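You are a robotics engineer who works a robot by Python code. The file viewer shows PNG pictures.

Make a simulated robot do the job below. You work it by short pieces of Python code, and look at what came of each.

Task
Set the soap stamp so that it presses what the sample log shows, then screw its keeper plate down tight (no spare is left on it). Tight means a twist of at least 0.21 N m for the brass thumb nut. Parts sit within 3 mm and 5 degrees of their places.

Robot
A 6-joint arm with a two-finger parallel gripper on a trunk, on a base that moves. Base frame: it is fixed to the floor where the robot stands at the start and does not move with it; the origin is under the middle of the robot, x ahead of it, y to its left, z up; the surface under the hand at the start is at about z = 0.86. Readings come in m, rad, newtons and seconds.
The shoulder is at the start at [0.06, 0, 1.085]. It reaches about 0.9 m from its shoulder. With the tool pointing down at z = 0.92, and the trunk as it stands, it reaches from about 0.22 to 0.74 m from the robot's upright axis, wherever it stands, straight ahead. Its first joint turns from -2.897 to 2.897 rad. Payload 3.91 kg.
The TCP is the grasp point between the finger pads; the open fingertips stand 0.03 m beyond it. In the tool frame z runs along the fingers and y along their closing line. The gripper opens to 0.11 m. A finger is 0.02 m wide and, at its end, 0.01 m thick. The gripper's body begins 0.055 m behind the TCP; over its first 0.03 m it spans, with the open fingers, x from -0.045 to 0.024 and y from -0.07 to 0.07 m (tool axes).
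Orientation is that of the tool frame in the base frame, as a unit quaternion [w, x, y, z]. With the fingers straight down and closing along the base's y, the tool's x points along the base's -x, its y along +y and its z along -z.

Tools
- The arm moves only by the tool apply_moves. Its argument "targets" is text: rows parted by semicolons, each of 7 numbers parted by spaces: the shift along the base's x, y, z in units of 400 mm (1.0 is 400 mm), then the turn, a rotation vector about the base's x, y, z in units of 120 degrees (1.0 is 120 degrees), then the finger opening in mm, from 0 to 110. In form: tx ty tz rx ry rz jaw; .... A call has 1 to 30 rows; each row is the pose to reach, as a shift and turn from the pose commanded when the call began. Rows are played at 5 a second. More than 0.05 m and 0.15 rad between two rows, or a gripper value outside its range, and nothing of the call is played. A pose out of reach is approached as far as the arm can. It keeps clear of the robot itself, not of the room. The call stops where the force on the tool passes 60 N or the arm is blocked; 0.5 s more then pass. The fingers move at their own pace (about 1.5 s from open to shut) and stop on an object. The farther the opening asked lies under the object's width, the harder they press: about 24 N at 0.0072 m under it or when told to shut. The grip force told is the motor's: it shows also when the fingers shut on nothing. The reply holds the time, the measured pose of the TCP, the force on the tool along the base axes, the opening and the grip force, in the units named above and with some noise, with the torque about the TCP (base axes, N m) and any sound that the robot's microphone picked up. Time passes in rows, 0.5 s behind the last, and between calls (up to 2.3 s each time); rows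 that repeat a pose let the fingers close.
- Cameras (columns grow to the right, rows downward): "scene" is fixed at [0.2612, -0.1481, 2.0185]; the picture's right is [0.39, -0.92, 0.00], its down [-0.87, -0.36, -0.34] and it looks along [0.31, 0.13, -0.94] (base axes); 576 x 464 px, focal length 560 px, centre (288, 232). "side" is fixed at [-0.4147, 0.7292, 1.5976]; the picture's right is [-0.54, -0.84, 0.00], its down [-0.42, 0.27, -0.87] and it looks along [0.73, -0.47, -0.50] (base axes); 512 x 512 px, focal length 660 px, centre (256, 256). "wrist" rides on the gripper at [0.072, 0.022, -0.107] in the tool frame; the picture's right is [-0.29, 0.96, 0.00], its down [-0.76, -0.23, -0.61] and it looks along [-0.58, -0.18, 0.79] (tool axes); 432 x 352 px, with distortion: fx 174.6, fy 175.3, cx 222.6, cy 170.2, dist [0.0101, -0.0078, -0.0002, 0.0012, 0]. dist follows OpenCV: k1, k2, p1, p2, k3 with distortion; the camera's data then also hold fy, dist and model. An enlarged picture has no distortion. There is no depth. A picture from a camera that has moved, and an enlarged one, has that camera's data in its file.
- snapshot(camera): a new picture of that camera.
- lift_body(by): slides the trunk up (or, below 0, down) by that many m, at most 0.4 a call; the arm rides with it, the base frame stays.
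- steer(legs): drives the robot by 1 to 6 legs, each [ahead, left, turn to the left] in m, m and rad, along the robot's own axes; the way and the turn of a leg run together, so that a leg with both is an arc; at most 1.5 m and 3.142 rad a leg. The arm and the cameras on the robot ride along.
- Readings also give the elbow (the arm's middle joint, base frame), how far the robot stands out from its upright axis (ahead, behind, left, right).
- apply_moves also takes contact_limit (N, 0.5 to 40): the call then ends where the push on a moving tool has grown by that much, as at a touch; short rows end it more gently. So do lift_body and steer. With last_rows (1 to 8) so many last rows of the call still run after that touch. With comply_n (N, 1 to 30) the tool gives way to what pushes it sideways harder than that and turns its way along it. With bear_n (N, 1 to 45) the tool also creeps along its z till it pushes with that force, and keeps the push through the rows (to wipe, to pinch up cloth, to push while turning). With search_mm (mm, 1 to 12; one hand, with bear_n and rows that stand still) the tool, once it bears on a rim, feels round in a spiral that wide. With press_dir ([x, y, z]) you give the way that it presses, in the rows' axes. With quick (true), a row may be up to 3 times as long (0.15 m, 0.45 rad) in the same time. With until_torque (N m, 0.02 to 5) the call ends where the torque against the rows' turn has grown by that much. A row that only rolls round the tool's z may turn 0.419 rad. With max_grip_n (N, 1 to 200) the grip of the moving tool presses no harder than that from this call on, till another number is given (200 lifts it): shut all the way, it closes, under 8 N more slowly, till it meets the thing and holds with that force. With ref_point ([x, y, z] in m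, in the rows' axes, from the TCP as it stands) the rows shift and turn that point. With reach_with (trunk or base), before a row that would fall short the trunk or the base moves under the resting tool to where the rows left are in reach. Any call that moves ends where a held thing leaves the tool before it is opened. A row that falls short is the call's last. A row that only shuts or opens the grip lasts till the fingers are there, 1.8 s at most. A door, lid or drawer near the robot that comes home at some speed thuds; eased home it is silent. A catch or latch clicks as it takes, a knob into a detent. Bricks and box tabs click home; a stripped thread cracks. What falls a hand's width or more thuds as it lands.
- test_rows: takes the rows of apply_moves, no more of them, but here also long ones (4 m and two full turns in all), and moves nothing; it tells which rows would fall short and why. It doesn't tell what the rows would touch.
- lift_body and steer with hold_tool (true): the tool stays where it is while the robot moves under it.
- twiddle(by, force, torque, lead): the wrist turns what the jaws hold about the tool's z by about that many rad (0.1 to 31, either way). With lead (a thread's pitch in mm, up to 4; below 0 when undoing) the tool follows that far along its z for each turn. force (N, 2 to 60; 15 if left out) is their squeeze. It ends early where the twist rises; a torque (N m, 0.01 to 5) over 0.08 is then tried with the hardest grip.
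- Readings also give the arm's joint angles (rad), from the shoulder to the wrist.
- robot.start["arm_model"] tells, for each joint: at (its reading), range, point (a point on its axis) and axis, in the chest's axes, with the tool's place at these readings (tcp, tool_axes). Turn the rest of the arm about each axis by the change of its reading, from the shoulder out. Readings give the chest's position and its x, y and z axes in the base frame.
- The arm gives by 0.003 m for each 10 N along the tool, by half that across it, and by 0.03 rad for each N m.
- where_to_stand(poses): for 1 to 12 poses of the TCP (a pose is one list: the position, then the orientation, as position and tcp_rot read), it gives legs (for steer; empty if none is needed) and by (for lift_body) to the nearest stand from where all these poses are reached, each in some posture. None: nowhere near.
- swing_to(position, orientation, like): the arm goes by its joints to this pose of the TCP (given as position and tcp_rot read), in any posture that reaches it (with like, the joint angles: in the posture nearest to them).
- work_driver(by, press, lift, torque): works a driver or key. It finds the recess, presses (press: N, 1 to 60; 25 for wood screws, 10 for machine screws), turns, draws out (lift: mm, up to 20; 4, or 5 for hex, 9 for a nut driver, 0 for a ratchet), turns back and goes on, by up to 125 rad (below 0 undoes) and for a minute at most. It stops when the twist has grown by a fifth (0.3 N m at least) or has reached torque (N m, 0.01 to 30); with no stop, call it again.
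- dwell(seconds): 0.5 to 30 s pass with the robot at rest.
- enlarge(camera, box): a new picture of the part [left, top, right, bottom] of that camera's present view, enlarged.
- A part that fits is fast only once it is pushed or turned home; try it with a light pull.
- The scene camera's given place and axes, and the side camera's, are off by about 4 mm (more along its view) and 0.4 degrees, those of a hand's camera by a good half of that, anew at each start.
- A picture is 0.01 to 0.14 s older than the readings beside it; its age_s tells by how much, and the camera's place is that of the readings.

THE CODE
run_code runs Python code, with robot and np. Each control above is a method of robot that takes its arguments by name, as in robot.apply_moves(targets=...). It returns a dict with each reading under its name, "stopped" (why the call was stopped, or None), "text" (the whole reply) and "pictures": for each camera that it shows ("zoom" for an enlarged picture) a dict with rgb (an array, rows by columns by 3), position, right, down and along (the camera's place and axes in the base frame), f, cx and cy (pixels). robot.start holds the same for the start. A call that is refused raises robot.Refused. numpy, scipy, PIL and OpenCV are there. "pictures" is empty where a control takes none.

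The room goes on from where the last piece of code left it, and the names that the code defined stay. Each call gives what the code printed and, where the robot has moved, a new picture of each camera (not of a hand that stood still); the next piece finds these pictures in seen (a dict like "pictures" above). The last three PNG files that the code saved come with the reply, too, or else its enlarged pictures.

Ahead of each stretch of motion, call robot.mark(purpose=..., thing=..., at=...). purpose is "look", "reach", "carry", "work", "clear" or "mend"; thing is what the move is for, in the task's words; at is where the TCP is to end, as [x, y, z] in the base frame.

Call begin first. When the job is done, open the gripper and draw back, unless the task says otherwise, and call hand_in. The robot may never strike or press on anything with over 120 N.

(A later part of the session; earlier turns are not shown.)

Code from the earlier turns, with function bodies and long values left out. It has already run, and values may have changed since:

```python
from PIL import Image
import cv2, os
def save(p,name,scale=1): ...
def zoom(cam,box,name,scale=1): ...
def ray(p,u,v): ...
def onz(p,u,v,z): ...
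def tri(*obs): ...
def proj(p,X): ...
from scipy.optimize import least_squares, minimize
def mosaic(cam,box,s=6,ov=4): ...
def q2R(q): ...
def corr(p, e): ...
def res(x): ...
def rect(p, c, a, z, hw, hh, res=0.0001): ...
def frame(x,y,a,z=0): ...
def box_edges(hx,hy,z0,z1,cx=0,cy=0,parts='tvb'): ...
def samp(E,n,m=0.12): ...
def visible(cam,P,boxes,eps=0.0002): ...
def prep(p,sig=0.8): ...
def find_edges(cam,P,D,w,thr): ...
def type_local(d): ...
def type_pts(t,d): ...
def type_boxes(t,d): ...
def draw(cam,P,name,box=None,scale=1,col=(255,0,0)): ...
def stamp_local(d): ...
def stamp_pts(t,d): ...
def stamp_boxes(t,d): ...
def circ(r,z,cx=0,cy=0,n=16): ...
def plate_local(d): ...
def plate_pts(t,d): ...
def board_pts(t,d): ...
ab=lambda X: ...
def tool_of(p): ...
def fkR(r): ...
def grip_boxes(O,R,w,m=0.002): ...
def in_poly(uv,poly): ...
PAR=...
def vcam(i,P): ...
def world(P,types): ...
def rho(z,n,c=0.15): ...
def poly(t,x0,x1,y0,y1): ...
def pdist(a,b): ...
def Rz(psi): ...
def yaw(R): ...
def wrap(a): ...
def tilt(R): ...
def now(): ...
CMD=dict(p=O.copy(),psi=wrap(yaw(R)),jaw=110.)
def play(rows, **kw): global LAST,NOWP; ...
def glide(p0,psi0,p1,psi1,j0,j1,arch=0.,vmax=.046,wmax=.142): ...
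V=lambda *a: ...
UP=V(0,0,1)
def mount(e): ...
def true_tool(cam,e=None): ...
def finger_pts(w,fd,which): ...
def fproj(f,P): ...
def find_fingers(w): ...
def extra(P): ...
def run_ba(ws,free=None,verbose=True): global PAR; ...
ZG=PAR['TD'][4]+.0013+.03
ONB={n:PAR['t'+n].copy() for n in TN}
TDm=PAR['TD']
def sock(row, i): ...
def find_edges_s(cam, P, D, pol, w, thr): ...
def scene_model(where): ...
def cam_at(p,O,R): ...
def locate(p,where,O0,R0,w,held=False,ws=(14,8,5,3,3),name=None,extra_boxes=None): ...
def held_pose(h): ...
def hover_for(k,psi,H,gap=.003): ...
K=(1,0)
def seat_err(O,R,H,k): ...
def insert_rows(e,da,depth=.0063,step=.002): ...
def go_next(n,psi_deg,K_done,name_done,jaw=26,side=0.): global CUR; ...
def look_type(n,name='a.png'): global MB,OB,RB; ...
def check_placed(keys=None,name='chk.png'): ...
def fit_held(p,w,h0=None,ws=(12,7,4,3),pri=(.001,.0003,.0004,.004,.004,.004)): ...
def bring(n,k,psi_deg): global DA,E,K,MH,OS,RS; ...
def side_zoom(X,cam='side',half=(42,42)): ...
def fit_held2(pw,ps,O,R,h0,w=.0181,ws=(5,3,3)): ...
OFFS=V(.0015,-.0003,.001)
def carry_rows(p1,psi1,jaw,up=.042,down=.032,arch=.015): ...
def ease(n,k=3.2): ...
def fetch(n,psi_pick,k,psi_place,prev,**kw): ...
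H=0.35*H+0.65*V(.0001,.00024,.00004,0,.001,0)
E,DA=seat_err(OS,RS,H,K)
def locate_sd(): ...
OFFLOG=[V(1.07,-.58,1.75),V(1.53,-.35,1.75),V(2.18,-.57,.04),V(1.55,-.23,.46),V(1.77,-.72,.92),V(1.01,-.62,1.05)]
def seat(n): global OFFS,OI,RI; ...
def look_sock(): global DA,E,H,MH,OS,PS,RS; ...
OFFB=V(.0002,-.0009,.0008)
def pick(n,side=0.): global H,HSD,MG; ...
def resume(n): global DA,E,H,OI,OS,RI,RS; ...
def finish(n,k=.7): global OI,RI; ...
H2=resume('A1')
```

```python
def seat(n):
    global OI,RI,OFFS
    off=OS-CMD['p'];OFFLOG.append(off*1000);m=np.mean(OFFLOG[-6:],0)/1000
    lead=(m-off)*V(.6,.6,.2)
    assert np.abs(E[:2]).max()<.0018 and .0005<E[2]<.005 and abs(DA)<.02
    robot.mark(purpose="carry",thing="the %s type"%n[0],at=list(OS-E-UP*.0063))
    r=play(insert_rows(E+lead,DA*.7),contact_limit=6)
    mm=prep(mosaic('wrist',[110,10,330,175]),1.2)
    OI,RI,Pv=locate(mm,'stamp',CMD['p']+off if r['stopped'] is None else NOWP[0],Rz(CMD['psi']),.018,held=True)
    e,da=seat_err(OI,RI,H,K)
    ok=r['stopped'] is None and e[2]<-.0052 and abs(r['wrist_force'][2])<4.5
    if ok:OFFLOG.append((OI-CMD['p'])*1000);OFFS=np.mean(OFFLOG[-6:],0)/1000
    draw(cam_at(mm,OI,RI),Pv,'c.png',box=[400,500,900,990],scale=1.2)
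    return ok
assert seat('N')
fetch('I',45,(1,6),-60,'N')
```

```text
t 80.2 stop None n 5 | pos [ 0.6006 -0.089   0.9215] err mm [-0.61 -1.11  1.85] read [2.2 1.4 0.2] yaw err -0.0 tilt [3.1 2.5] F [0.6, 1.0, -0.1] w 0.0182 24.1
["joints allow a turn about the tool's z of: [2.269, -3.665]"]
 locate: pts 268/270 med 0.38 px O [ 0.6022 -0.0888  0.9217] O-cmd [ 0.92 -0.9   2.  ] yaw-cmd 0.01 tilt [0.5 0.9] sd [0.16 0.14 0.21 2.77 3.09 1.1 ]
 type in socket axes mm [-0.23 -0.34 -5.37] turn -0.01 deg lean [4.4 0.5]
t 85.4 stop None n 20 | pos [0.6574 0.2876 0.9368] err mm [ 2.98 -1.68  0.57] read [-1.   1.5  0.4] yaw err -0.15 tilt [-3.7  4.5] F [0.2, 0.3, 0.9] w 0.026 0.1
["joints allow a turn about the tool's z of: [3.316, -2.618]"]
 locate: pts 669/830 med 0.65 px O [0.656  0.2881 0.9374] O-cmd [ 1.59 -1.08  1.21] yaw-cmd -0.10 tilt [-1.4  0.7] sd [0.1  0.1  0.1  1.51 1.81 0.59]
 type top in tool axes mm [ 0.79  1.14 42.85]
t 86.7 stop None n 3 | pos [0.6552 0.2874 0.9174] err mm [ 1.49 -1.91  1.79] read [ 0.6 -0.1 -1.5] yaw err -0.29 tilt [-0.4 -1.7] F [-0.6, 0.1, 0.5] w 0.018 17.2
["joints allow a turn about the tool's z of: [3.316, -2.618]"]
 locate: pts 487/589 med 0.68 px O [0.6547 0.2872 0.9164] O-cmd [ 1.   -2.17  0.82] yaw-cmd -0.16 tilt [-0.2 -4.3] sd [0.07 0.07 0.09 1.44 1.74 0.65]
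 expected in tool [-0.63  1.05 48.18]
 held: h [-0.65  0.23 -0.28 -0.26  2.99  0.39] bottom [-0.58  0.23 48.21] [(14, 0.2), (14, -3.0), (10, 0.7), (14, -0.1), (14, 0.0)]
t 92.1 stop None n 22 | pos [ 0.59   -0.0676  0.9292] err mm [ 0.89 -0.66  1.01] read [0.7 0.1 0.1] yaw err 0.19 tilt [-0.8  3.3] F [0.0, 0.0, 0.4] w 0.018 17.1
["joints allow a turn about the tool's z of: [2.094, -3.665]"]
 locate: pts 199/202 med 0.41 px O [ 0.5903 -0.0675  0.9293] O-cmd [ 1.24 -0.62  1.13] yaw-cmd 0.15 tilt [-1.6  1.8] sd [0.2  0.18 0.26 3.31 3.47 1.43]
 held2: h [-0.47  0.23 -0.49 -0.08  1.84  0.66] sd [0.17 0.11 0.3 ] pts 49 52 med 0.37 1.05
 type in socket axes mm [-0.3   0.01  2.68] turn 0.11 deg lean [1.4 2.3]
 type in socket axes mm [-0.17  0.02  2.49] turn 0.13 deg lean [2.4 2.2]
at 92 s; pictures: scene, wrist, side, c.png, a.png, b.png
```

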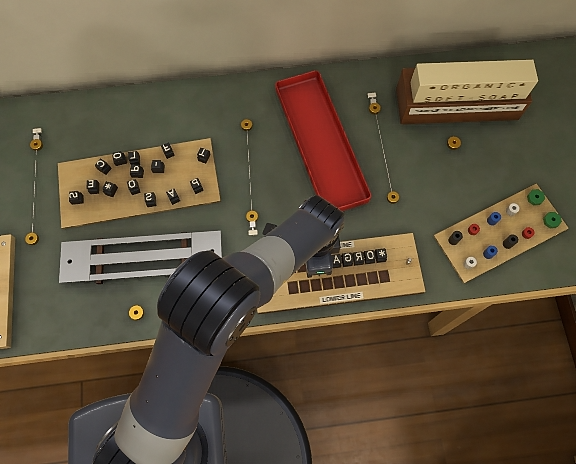

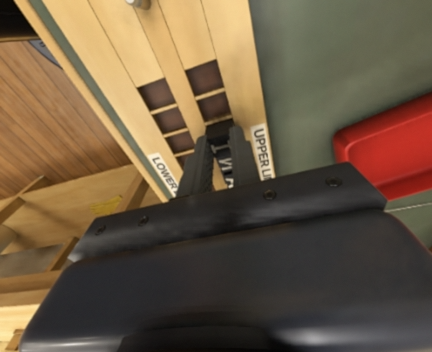

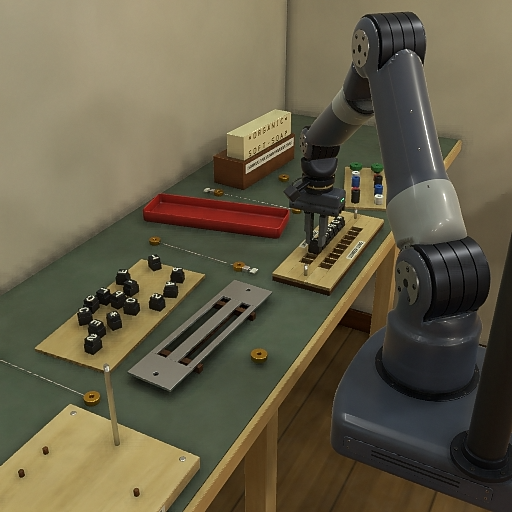

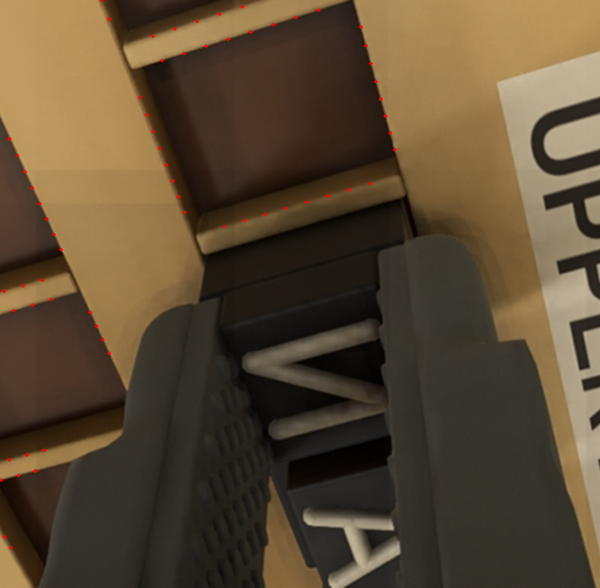

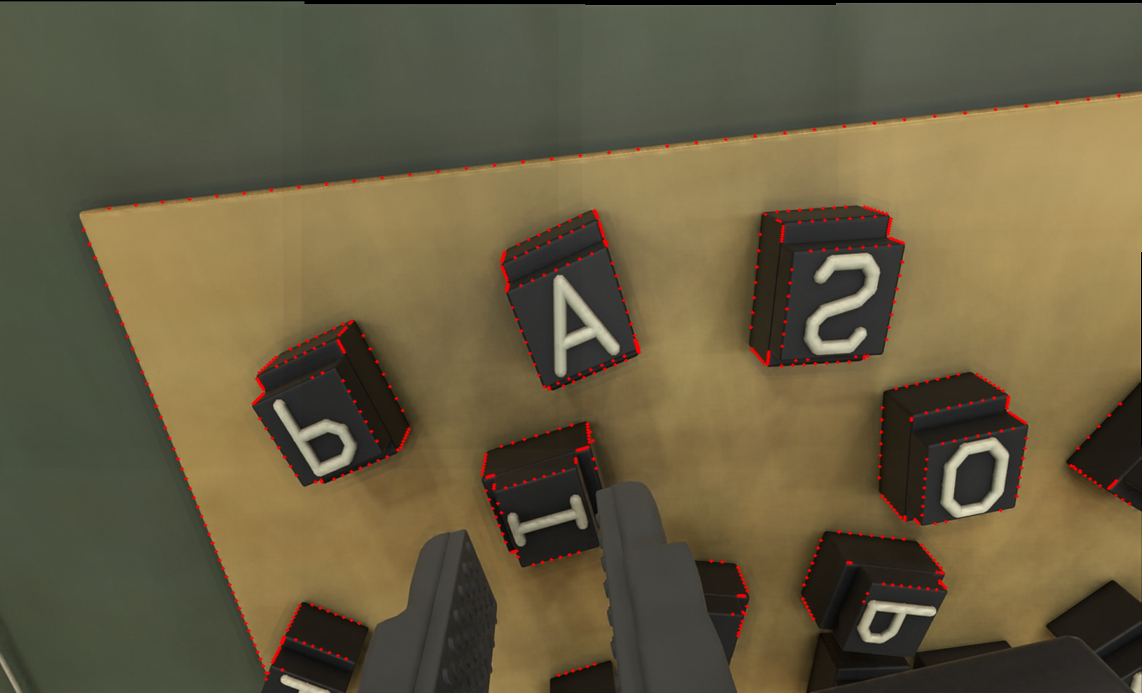

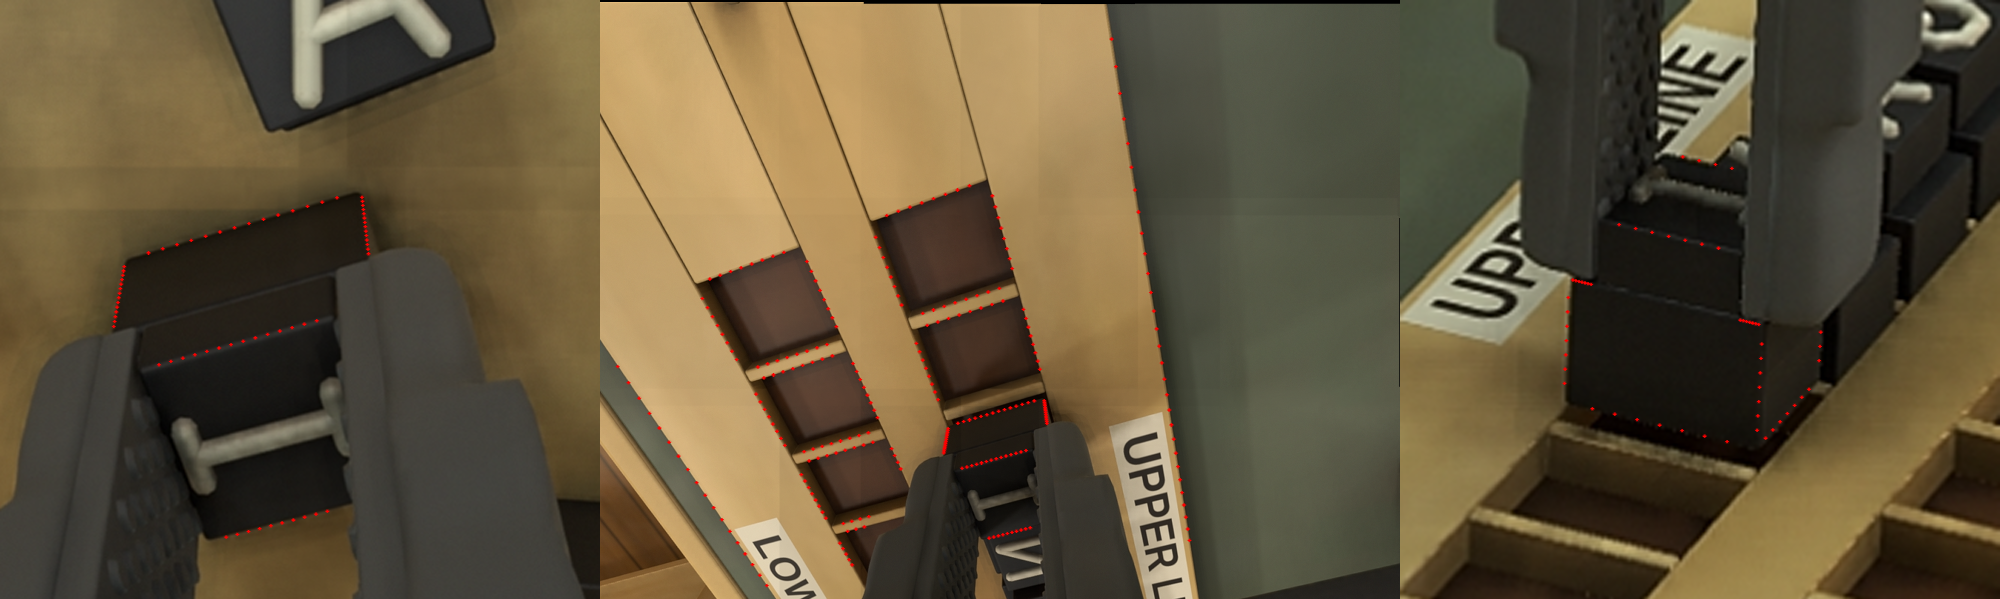

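```python
insert_rows.__defaults__=(.0066,.002)
OFFB=V(.0004,-.0011,.0009)
assert seat('I')
fetch('C',-11,(1,7),-60,'I')
```

```text
t 93.5 stop None n 5 | pos [ 0.5897 -0.0684  0.9215] err mm [ 0.51 -1.51  2.45] read [-0.3  0.7 -0.5] yaw err 0.21 tilt [1.5 2.6] F [0.8, 0.6, 0.5] w 0.018 17.2
["joints allow a turn about the tool's z of: [2.094, -3.665]"]
 locate: pts 194/197 med 0.39 px O [ 0.59   -0.0678  0.9208] O-cmd [ 0.8  -0.83  1.68] yaw-cmd 0.22 tilt [-1.2  1.7] sd [0.17 0.15 0.24 3.18 3.34 1.45]
 type in socket axes mm [-0.17 -0.4  -6.06] turn 0.11 deg lean [2.7 1.8]
t 98.4 stop None n 18 | pos [0.6206 0.4522 0.937 ] err mm [0.93 0.15 0.93] read [-0.5 -0.8 -0.9] yaw err -0.12 tilt [-0.1  2.6] F [-0.6, 0.5, -0.4] w 0.0259 0.0
["joints allow a turn about the tool's z of: [2.094, -3.84]"]
 locate: pts 570/731 med 0.67 px O [0.6204 0.4514 0.9365] O-cmd [ 0.72 -0.62  0.37] yaw-cmd -0.02 tilt [-0.9  1.6] sd [0.15 0.11 0.14 1.44 2.38 0.76]
 type top in tool axes mm [ 0.17 -0.48 41.91]
t 99.6 stop None n 3 | pos [0.6209 0.4502 0.9169] err mm [ 1.41 -1.57  0.62] read [-0.1  1.6  1.1] yaw err -0.12 tilt [-0.8  5.3] F [-0.1, 0.2, 0.7] w 0.0181 17.0
["joints allow a turn about the tool's z of: [2.094, -3.84]"]
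 locate: pts 377/490 med 0.76 px O [0.62   0.4513 0.9178] O-cmd [ 0.55 -0.47  1.49] yaw-cmd 0.01 tilt [-1.9  1.4] sd [0.11 0.11 0.14 1.51 2.59 0.92]
 expected in tool [-0.14 -0.28 49.51]
 held: h [-0.23  0.31  0.93 -0.77  3.06  0.37] bottom [-0.16  0.32 49.42] [(14, 0.3), (14, -2.0), (10, 0.5), (14, 0.0), (14, -0.0)]
t 104.5 stop None n 20 | pos [ 0.5776 -0.0481  0.9325] err mm [ 0.35 -1.67  3.25] read [ 0.7  0.2 -1.9] yaw err -0.0 tilt [-0.8  0. ] F [-0.4, 0.3, 0.2] w 0.018 24.1
["joints allow a turn about the tool's z of: [2.094, -3.84]"]
 locate: pts 147/153 med 0.34 px O [ 0.5784 -0.0478  0.9311] O-cmd [ 1.14 -1.33  1.88] yaw-cmd -0.04 tilt [-0.3  1.3] sd [0.21 0.2  0.26 3.39 3.32 1.63]
 held2: h [ 0.16  0.33  1.89 -0.53  0.03  0.11] sd [0.17 0.12 0.23] pts 47 46 med 0.37 0.64
 type in socket axes mm [-0.   -0.31  2.07] turn -0.05 deg lean [0.4 0.8]
 type in socket axes mm [ 0.28 -0.33  2.94] turn -0.06 deg lean [3.1 0.5]
at 105 s; pictures: scene, wrist, side, c.png, a.png, b.png
```

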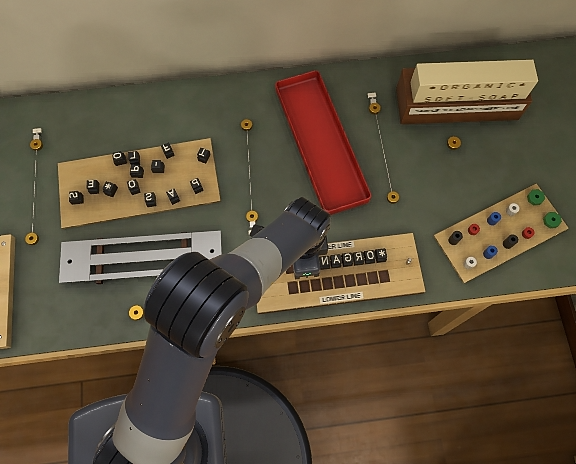

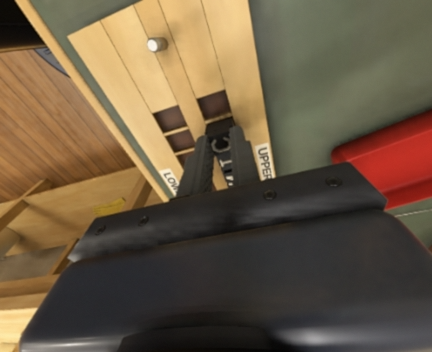

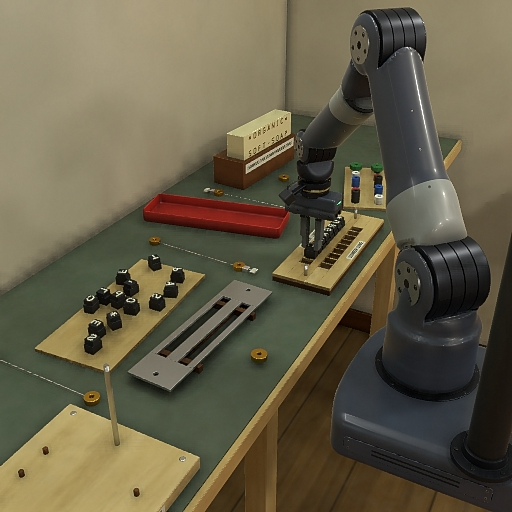

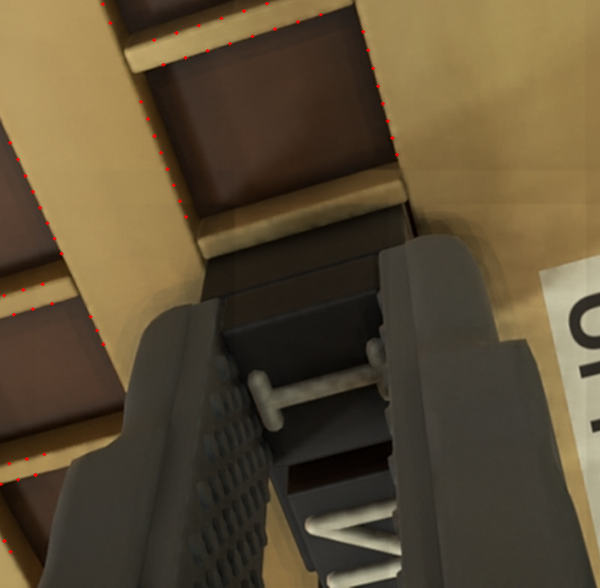

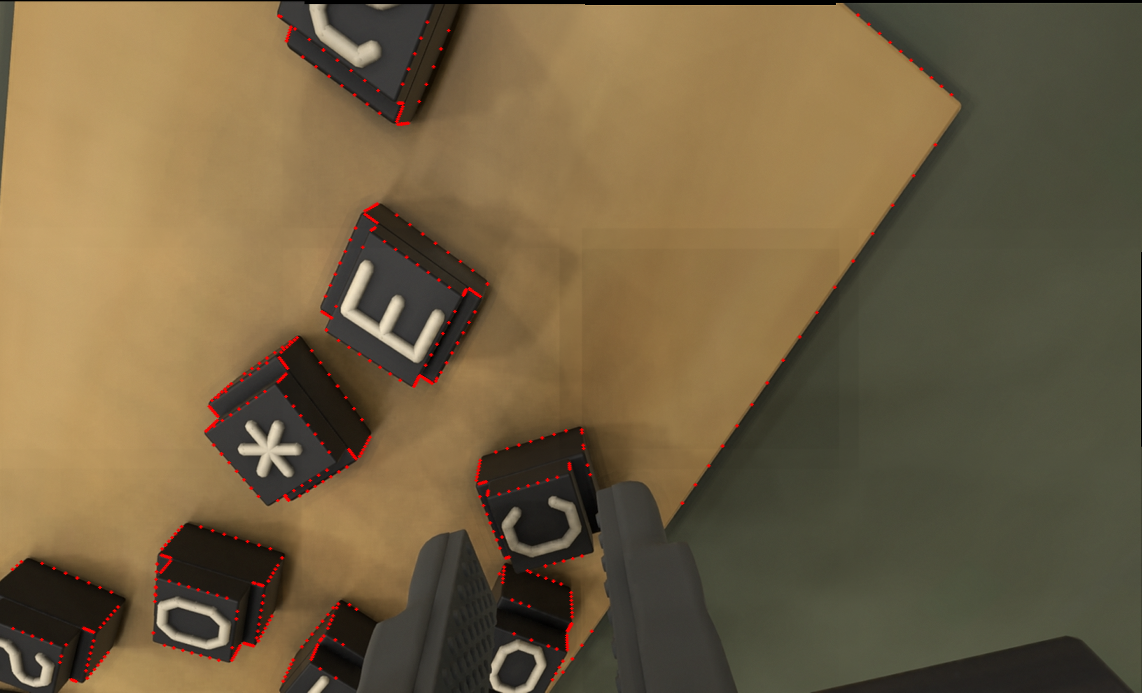

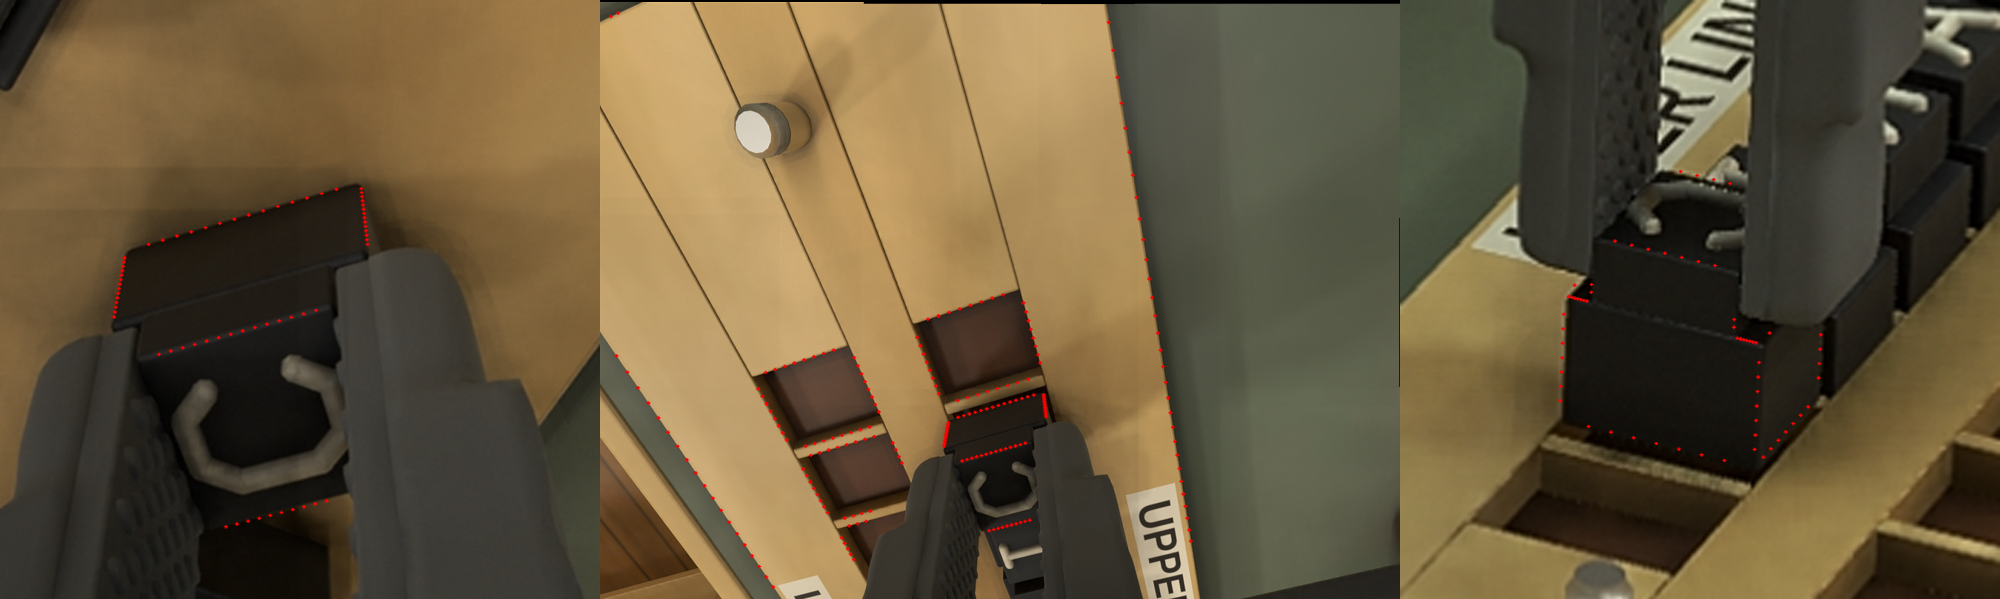

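```python
def crop_w(m,half=110):
    c=cam_at(m,np.zeros(3),np.eye(3));u,v=proj(c,V(0,0,.033));u,v=int(round(u)),int(round(v))
    im=m['rgb'][v-half:v+half,u-half:u+half].astype(np.float32);im=255*(im/255)**.6
    return cv2.resize(im.astype(np.uint8),None,fx=4,fy=4,interpolation=cv2.INTER_CUBIC)
Image.fromarray(np.hstack([crop_w(MG),crop_w(MH)])).save('a.png')
H1,_=fit_held(MG,.0181,H,ws=(7,4,3),pri=(.001,.0003,.0001,.004,.004,.004))
H2,_=fit_held(MH,.0181,H,ws=(7,4,3),pri=(.001,.0003,.0001,.004,.004,.004))
```

```text
held: h [-0.31  0.29  1.02 -1.26  5.82  0.57] bottom [-0.18  0.32 49.52] [(14, 0.4), (14, -1.6), (10, 0.6), (14, -0.1), (14, -0.0)]
 held: h [ 0.25  0.53  1.01 -1.36  6.83  1.52] bottom [ 0.39  0.56 49.51] [(13, 0.9), (14, -1.2), (1, 2.9), (14, -0.3), (12, 2.0)]
at 105 s; pictures: a.png
```

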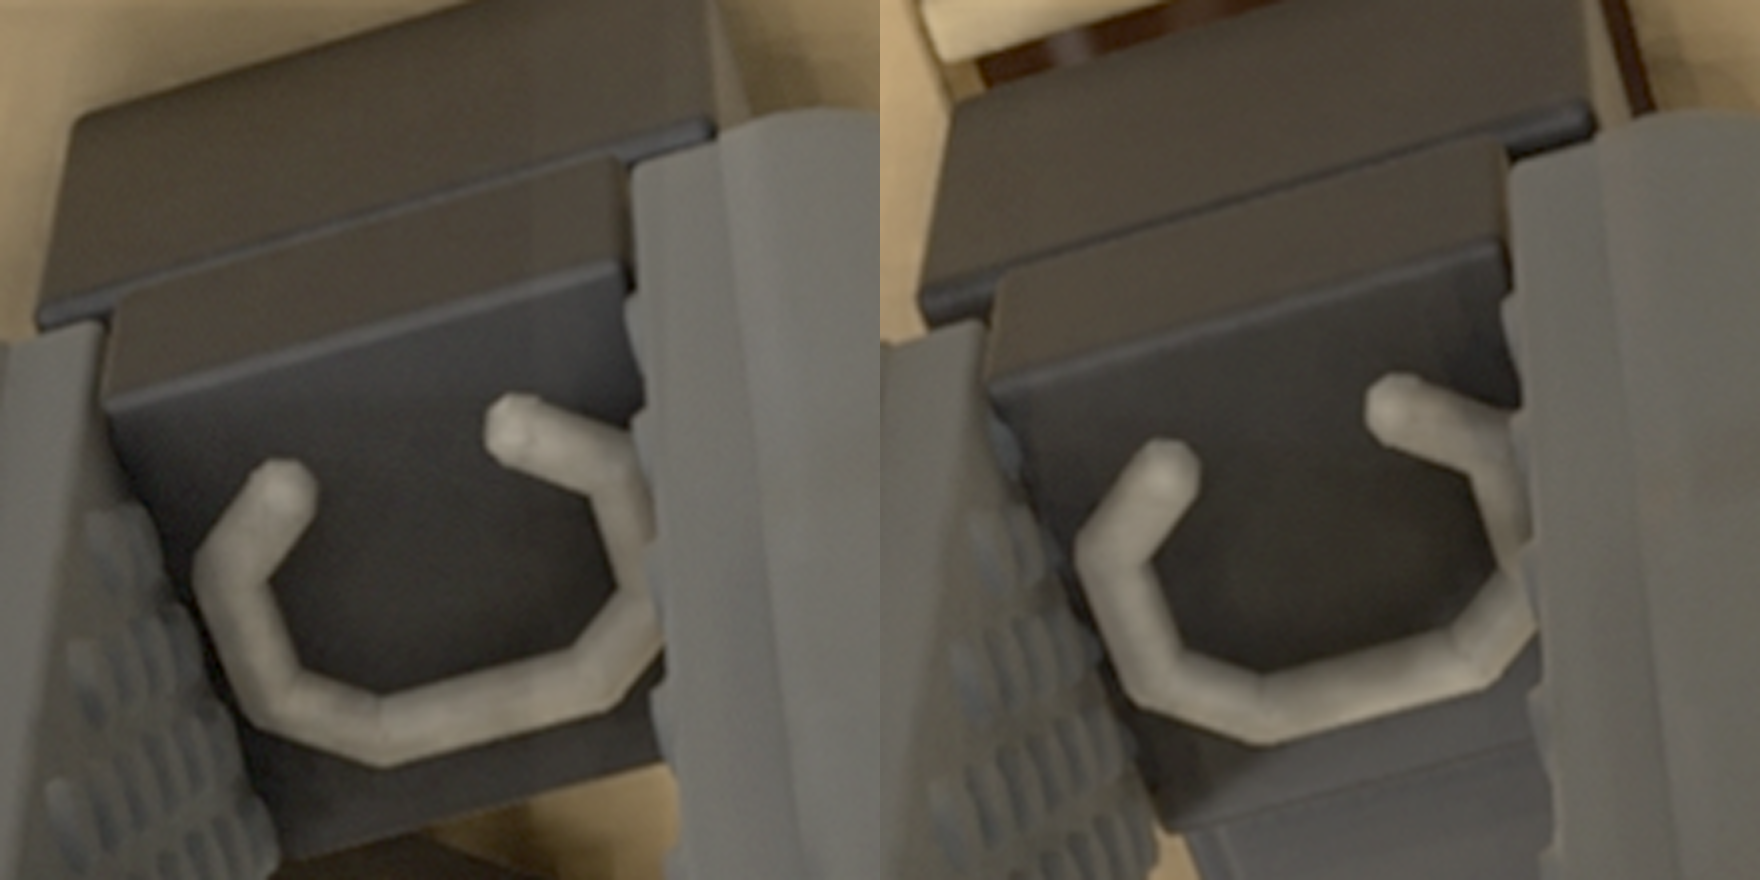

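```python
Hs,X1,X2=fit_held2(MH,PS,OS,RS,V(-.0002,.0003,.0027,0,.002,0));seat_err(OS,RS,Hs,K)
a=draw(corr(PS,PAR['ES']),X2,None,box=[175,175,335,335],scale=5)
def check_board(name=None):
    mc=prep(mosaic('scene',[56,136,226,226]));cam=corr(mc,PAR['EC'])
    for n,t in ONB.items():
        x=t.copy();boxes=sum([type_boxes(tt,TDm) for tt in ONB.values()],[])
        for w in(7,4,2):
            P,D=type_pts(x,TDm);q,nn,ok,b=find_edges(cam,P,D,w,14)
            lum=np.max([cv2.remap(cam['g'][...,2],(q[:,:1]+j*nn[:,:1]).astype(np.float32),(q[:,1:]+j*nn[:,1:]).astype(np.float32),cv2.INTER_LINEAR)[:,0] for j in(-3,3)],0)
            ok&=visible(cam,P,sum([type_boxes(x if m==n else tt,TDm) for m,tt in ONB.items()],[]))&(lum<105)
            x=least_squares(lambda x:((proj(cam,type_pts(x,TDm)[0])-q)*nn).sum(1)[ok],x,x_scale=[1e-3,1e-3,.05],loss='soft_l1',f_scale=.4).x
        print(n,np.round((x-t)*V(1000,1000,57.3),1),end='; ')
    if name:save(mc,name,1.2)
check_board('b.png');Image.fromarray(a).save('a.png')
```

```text
held2: h [ 0.15  0.32  1.91 -0.57 -0.    0.04] sd [0.17 0.12 0.23] pts 49 47 med 0.39 0.66
 type in socket axes mm [ 0.   -0.32  2.05] turn -0.04 deg lean [0.4 0.7]
O2 [-0.  -0.  -0.1]; L [-0.  -0.  -0.1]; P1 [-0.  0.  0.]; E [-0.  -0.  -0.3]; *2 [ 0.  -0.  -0.3]; O3 [ 0.  -0.1 -0.2]; S1 [-0.  0. -0.]; F [-0.  -0.  -0.1]; T [-0.  -0.  -0.1]; - [-0.  -0.   0.3]; P2 [-0.   0.  -0.2]; S2 [ 0. -0.  0.]; A2 [-0.  -0.   0.2];
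at 105 s; pictures: b.png, a.png
```

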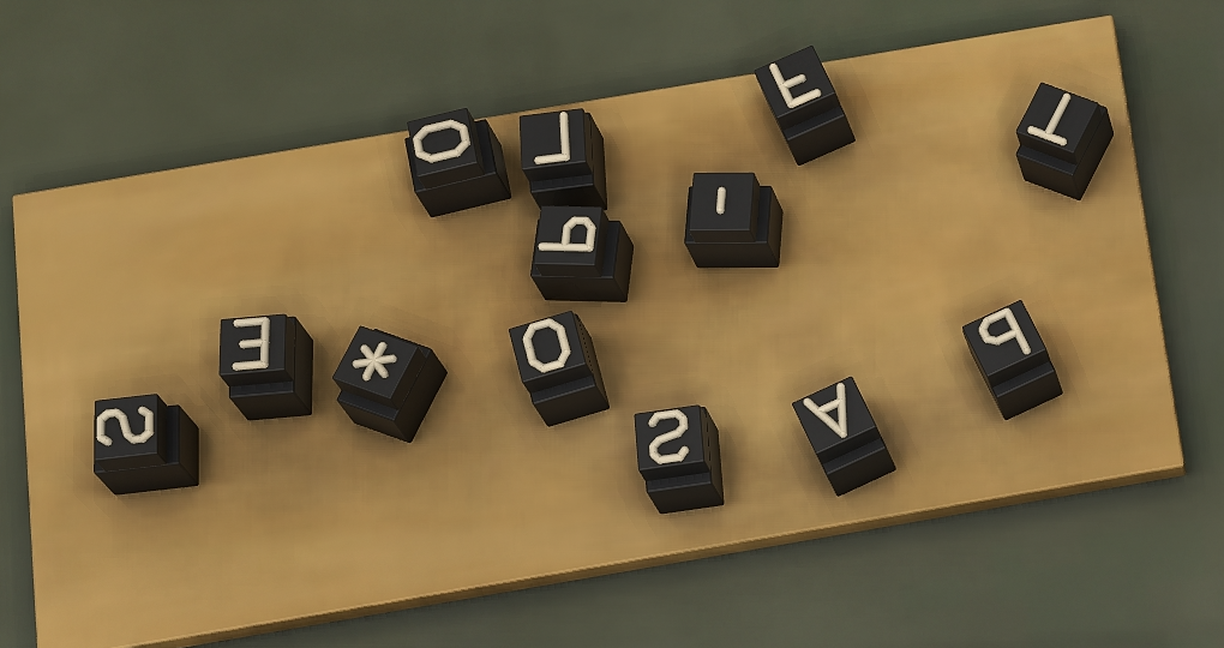

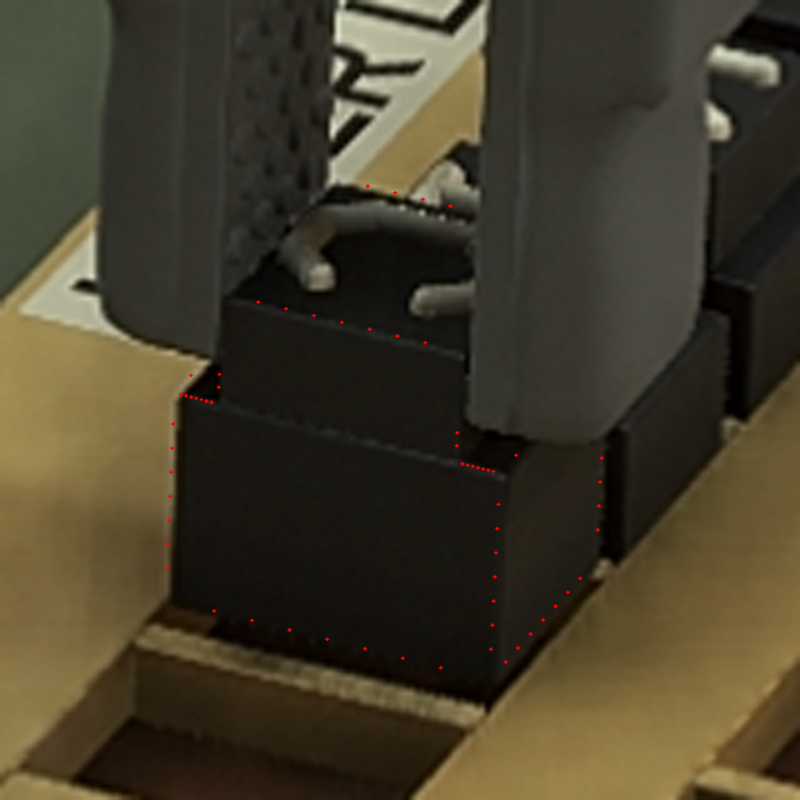

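```python
H=Hs-V(.00015,0,0,0,0,0);E,DA=seat_err(OS,RS,H,K)
assert seat('C')
ZG=TDm[4]+.0009+.03;GJ=5
def pick(n,side=0.):
    global H,MG,HSD
    t=ONB[n];psi=CMD['psi']+.6*wrap(2*(t[2]-np.pi/2-yaw(RB)))/2;off=OB-CMD['p'];off=off+(OFFB-off)*V(.5,.5,.6)
    g=V(t[0],t[1],ZG)-off+side*Rz(psi)[:,1];j=CMD['jaw']
    robot.mark(purpose="reach",thing="the %s type"%n[0],at=[t[0],t[1],ZG])
    r=play([(g+UP*.009,psi,j),(g,psi,j),(g,psi,GJ)])
    assert r['stopped'] is None and .017<r['gripper_width']<.0195 and abs(r['wrist_force'][2])<4
    del ONB[n]
    MG=prep(mosaic('wrist',[92,10,364,175]),1.2)
    O,R,Pv=locate(MG,'board',CMD['p']+off,Rz(CMD['psi']),.018,held=True);HSD=len(Pv)
    ex=R.T@(V(t[0],t[1],TDm[3])-O);print(' expected in tool',np.round(ex*1000,2))
    h0=V(ex[0],.0002,ex[2]-held_pose(np.zeros(6))[0][2],0,0,0)
    H,Ph=fit_held(MG,.0181,h0,ws=(7,4,3),pri=(.0003,.0003,.0005,.004,.004,.004))
    return draw(cam_at(MG,O,R),O+Ph@R.T,None,box=[600,530,1000,930],scale=1.5)
def bring(n,k,psi_deg):
    global K
    K=k;psi=PAR['ST'][2]-np.pi/2;psi+=np.round((np.radians(psi_deg)-psi)/np.pi)*np.pi
    p1=hover_for(k,psi,H,.003)
    robot.mark(purpose="carry",thing="the %s type"%n[0],at=list(p1-UP*.009))
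    r=play(carry_rows(p1-OFFS,psi,GJ));assert r['stopped'] is None and r['gripper_width']>.017
    return look_sock()
def slip(m0,m1):
    def c(m):
        u,v=proj(cam_at(m,np.zeros(3),np.eye(3)),V(0,0,.0215));u0,v0=int(round(u)),int(round(v))
        g=m['rgb'][v0-50:v0+50,u0-50:u0+50,1].astype(np.float32);return g,np.array([u-u0,v-v0])
    (a,fa),(b,fb)=c(m0),c(m1);s=cv2.matchTemplate(b,a[12:-12,14:-14],cv2.TM_CCOEFF_NORMED);j,i=np.unravel_index(s.argmax(),s.shape)
    return np.array([i-14,j-12])-fb+fa,s.max()
def look_sock():
    global OS,RS,MH,E,DA,H,PS
    MH=prep(mosaic('wrist',[110,10,330,175]),1.2)
    OS,RS,Pv=locate(MH,'stamp',CMD['p']+OFFS,Rz(CMD['psi']),.018,held=True)
    PS=side_zoom(OS-UP*.035);sl,q=slip(MG,MH);print(' slip px',np.round(sl,1),round(float(q),2))
    H2,X1,X2=fit_held2(MH,PS,OS,RS,H);seat_err(OS,RS,H2,K)
    k=.9 if np.abs(sl).max()>1.8 else .15 if HSD>200 else .5;H=(1-k)*H+k*H2;E,DA=seat_err(OS,RS,H,K)
    a=draw(cam_at(MH,OS,RS),np.vstack([Pv,X1]),None,box=[0,0,1320,990],scale=600/990);b=draw(corr(PS,PAR['ES']),X2,None,box=[155,155,355,355],scale=3)
    return np.hstack([a[:599],b[:599]])
print(slip(MG,MH))
fetch('*2',-88,(1,8),-60,'C')
```

```text
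type in socket axes mm [ 0.15 -0.32  2.05] turn -0.04 deg lean [0.4 0.7]
t 105.8 stop None n 5 | pos [ 0.5783 -0.0481  0.9235] err mm [ 0.79 -1.74  2.83] read [ 1.2  1.1 -1.2] yaw err -0.12 tilt [-2.2 -0.6] F [0.8, 1.1, 3.6] w 0.018 23.8
["joints allow a turn about the tool's z of: [2.094, -3.84]"]
 locate: pts 140/144 med 0.36 px O [ 0.5789 -0.0476  0.9231] O-cmd [ 1.46 -1.21  2.43] yaw-cmd -0.05 tilt [-0.6  1.3] sd [0.19 0.18 0.28 3.58 3.47 1.65]
 type in socket axes mm [ 0.25  0.25 -5.98] turn -0.02 deg lean [0.1 0.9]
(array([ 1., -5.]), np.float32(0.95799035))
t 110.5 stop None n 17 | pos [0.5776 0.4101 0.9378] err mm [-0.31 -0.63  1.67] read [ 1.4 -0.4 -0.7] yaw err 0.18 tilt [ 2.7 -1.6] F [-0.1, 0.5, 0.1] w 0.0258 0.0
["joints allow a turn about the tool's z of: [0.698, -5.236]"]
 locate: pts 628/731 med 0.67 px O [0.5792 0.4097 0.9376] O-cmd [ 1.31 -1.09  1.54] yaw-cmd 0.15 tilt [-0.3  2.7] sd [0.1  0.12 0.11 1.8  1.33 0.68]
 type top in tool axes mm [ 0.03 -0.8  43.08]
t 111.8 stop None n 3 | pos [0.5769 0.4092 0.9172] err mm [-0.48 -1.52  1.99] read [ 1.2 -0.8 -1.4] yaw err -0.22 tilt [-0.7  1.3] F [-0.8, 0.5, 0.5] w 0.0176 24.1
["joints allow a turn about the tool's z of: [0.698, -5.236]"]
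 locate: pts 477/583 med 0.81 px O [0.5779 0.4093 0.9165] O-cmd [ 0.47 -1.45  1.29] yaw-cmd -0.25 tilt [-1.5  3.5] sd [0.08 0.08 0.11 1.88 1.35 0.76]
 expected in tool [ 0.41  0.57 48.22]
 held: h [ 0.33  0.2  -0.43  0.37  3.09  0.22] bottom [ 0.4   0.2  48.06] [(14, 0.3), (14, -1.5), (11, 0.3), (14, -0.2), (11, 2.6)]
t 116.5 stop None n 18 | pos [ 0.5659 -0.0271  0.9294] err mm [ 0.23 -1.12  1.41] read [-0.1  1.2  0.7] yaw err 0.11 tilt [-0.3  1.2] F [0.2, 0.2, -0.2] w 0.0176 24.3
["joints allow a turn about the tool's z of: [2.094, -3.84]"]
 locate: pts 142/149 med 0.18 px O [ 0.5671 -0.0269  0.9295] O-cmd [ 1.45 -0.85  1.46] yaw-cmd 0.09 tilt [0.1 1.1] sd [0.23 0.22 0.27 3.64 3.58 1.07]
 slip px [ 0. -1.] 0.87
 held2: h [ 0.41  0.16 -0.51  0.58  2.38 -0.38] sd [0.16 0.11 0.29] pts 47 65 med 0.49 0.91
 type in socket axes mm [-0.06  0.24  2.83] turn 0.11 deg lean [3.  1.5]
 type in socket axes mm [-0.01  0.28  2.77] turn 0.08 deg lean [3.6 1.3]
at 117 s; pictures: scene, wrist, side, c.png, a.png, b.png
```

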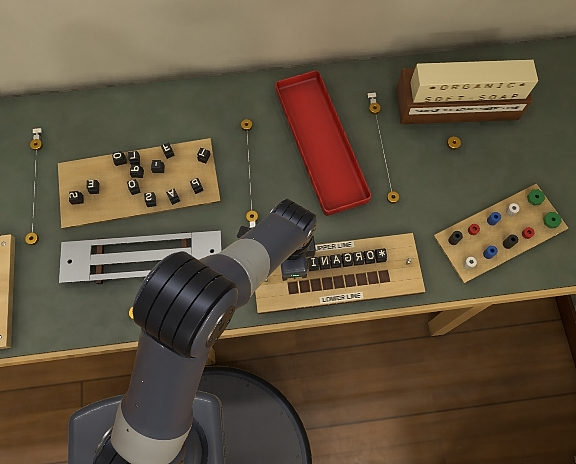

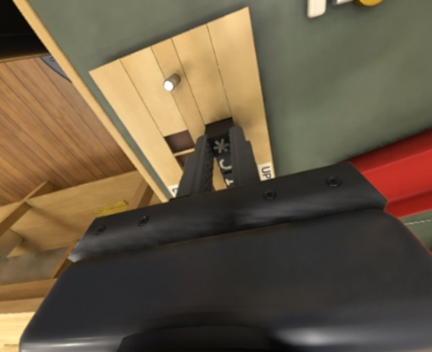

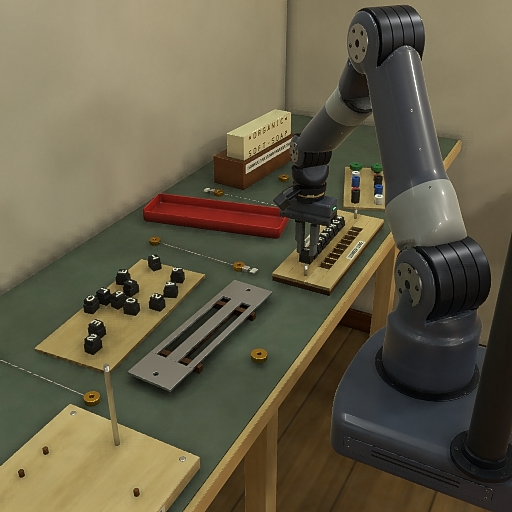

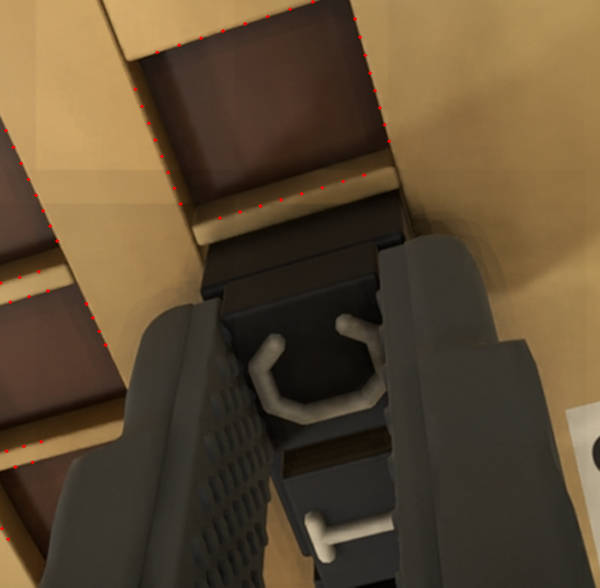

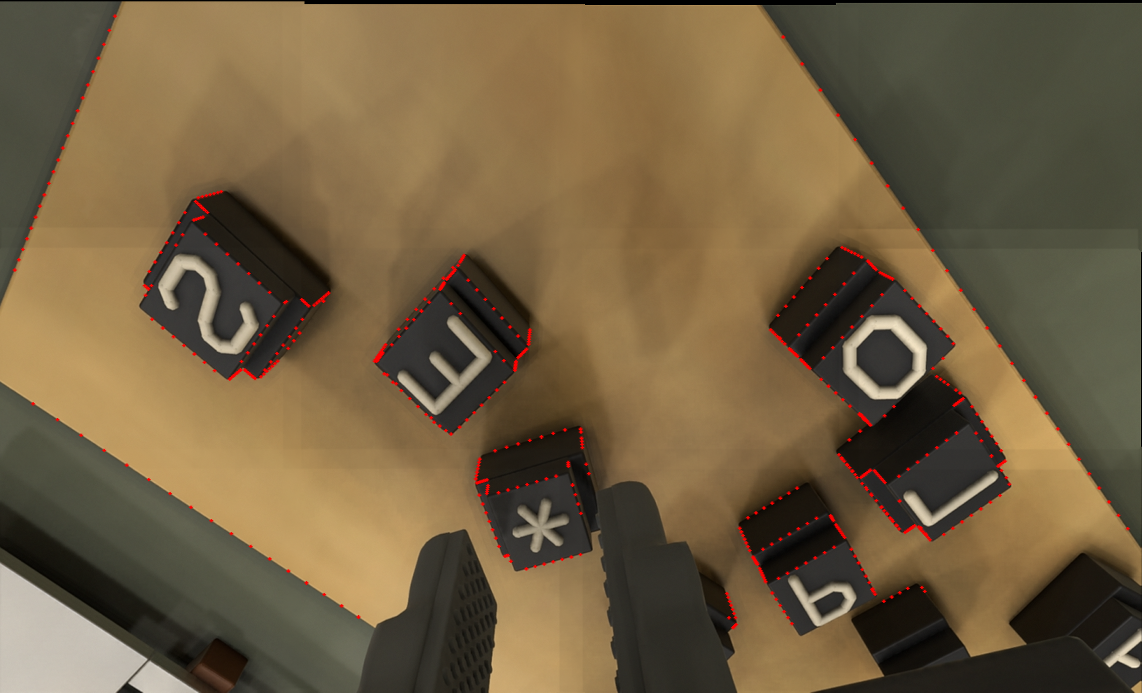

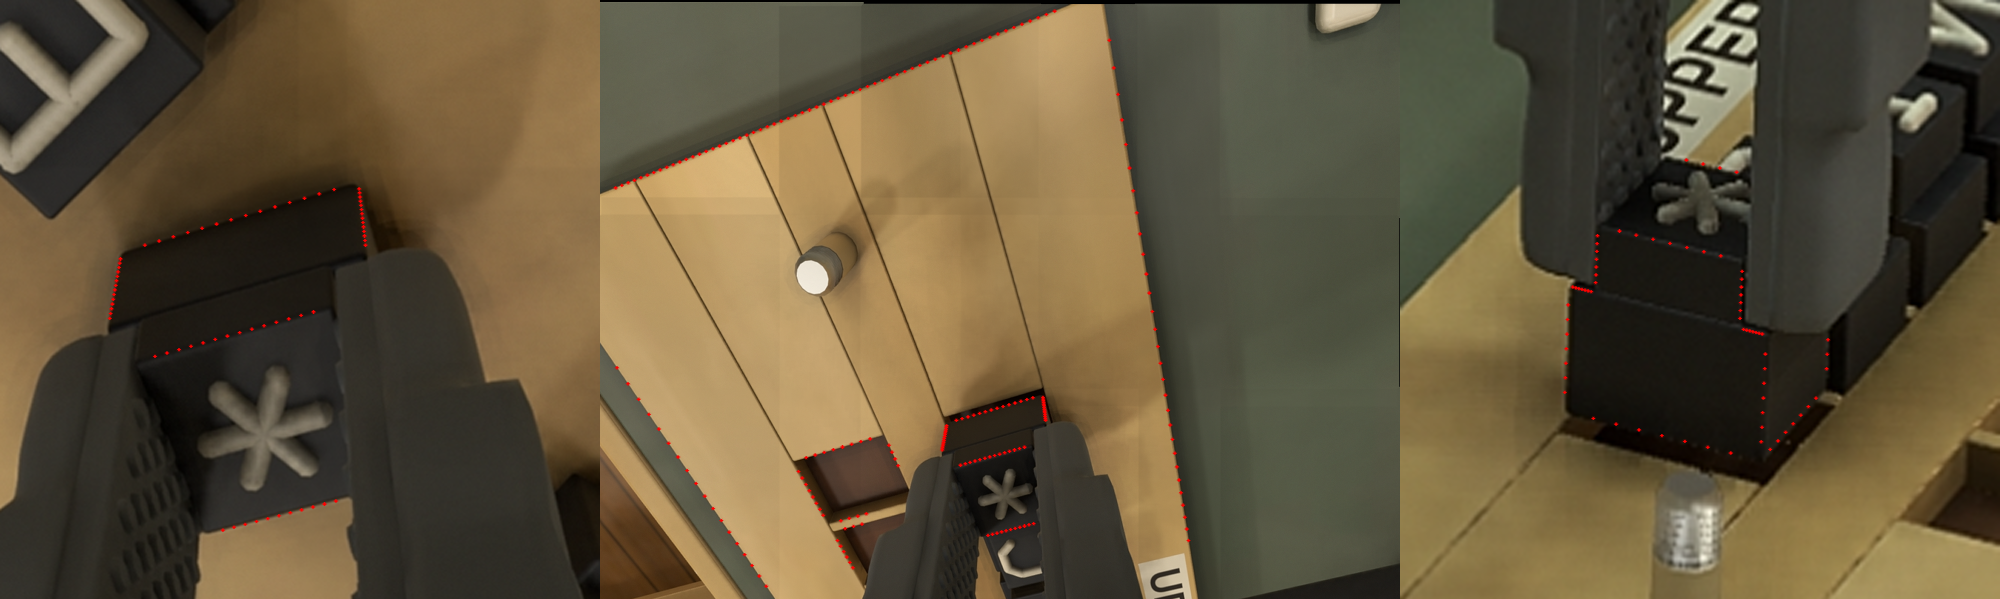

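```python
insert_rows.__defaults__=(.0063,.002)
OFFB=V(.0006,-.0011,.0011)
assert seat('*2')
fetch('S2',-58,(-1,0),-60,'*2')
```

```text
t 118.0 stop None n 5 | pos [ 0.5663 -0.0276  0.9204] err mm [ 0.65 -1.53  1.49] read [ 1.1  1.  -0.5] yaw err 0.11 tilt [-1.9 -0.9] F [0.0, 1.2, 2.0] w 0.0176 24.2
["joints allow a turn about the tool's z of: [2.094, -3.84]"]
 locate: pts 132/138 med 0.18 px O [ 0.5668 -0.0268  0.9205] O-cmd [ 1.21 -0.73  1.59] yaw-cmd 0.15 tilt [0.  1.3] sd [0.2  0.19 0.26 3.69 3.58 1.13]
 type in socket axes mm [-0.2   0.02 -6.23] turn 0.09 deg lean [3.6 1.5]
t 122.0 stop None n 14 | pos [0.5905 0.3163 0.9374] err mm [ 0.46 -0.74  1.52] read [ 1.3 -0.3 -0. ] yaw err -0.18 tilt [-0.5  0.7] F [-0.3, -0.9, 0.7] w 0.0261 0.1
["joints allow a turn about the tool's z of: [1.396, -4.538]"]
 locate: pts 556/729 med 0.64 px O [0.5904 0.3167 0.937 ] O-cmd [ 0.37 -0.33  1.08] yaw-cmd -0.18 tilt [-1.   1.9] sd [0.11 0.14 0.17 1.98 1.5  0.8 ]
 type top in tool axes mm [-0.79 -0.11 42.42]
t 123.2 stop None n 3 | pos [0.59   0.3161 0.9163] err mm [-0.09 -0.52  1.09] read [ 1.1 -0.6 -1.1] yaw err 0.21 tilt [-3.6  1.4] F [-0.1, -0.4, 0.9] w 0.018 23.9
["joints allow a turn about the tool's z of: [1.396, -4.538]"]
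 locate: pts 369/467 med 0.79 px O [0.5906 0.3159 0.9162] O-cmd [ 0.45 -0.69  0.98] yaw-cmd 0.20 tilt [-3.1  1.8] sd [0.12 0.12 0.25 2.41 2.12 1.12]
 expected in tool [ 0.04  0.17 47.98]
 held: h [ 0.03  0.29 -0.45 -0.54  1.75  0.58] bottom [ 0.07  0.3  48.04] [(14, 0.1), (9, -4.4), (10, 0.3), (14, -0.0), (14, -0.1)]
t 128.3 stop None n 20 | pos [ 0.6236 -0.2164  0.9284] err mm [ 0.34 -2.3   0.45] read [1.  1.1 0.6] yaw err 0.03 tilt [ 0.1 -2.4] F [-0.4, 0.7, -0.1] w 0.018 24.1
["joints allow a turn about the tool's z of: [2.443, -3.491]"]
 locate: pts 159/160 med 0.23 px O [ 0.6247 -0.2155  0.9292] O-cmd [ 1.42 -1.34  1.24] yaw-cmd 0.08 tilt [-0.6 -0.2] sd [0.2  0.18 0.19 3.07 2.69 1.46]
 slip px [0. 0.] 0.97
 held2: h [ 0.06  0.26 -0.51 -0.13  1.52  0.53] sd [0.16 0.11 0.26] pts 50 51 med 0.37 0.9
 type in socket axes mm [ 0.46 -0.08  2.61] turn 0.05 deg lean [0.9 0.1]
 type in socket axes mm [ 0.48 -0.05  2.56] turn 0.04 deg lean [ 1.1 -0.3]
at 128 s; pictures: scene, wrist, side, c.png, a.png, b.png
```

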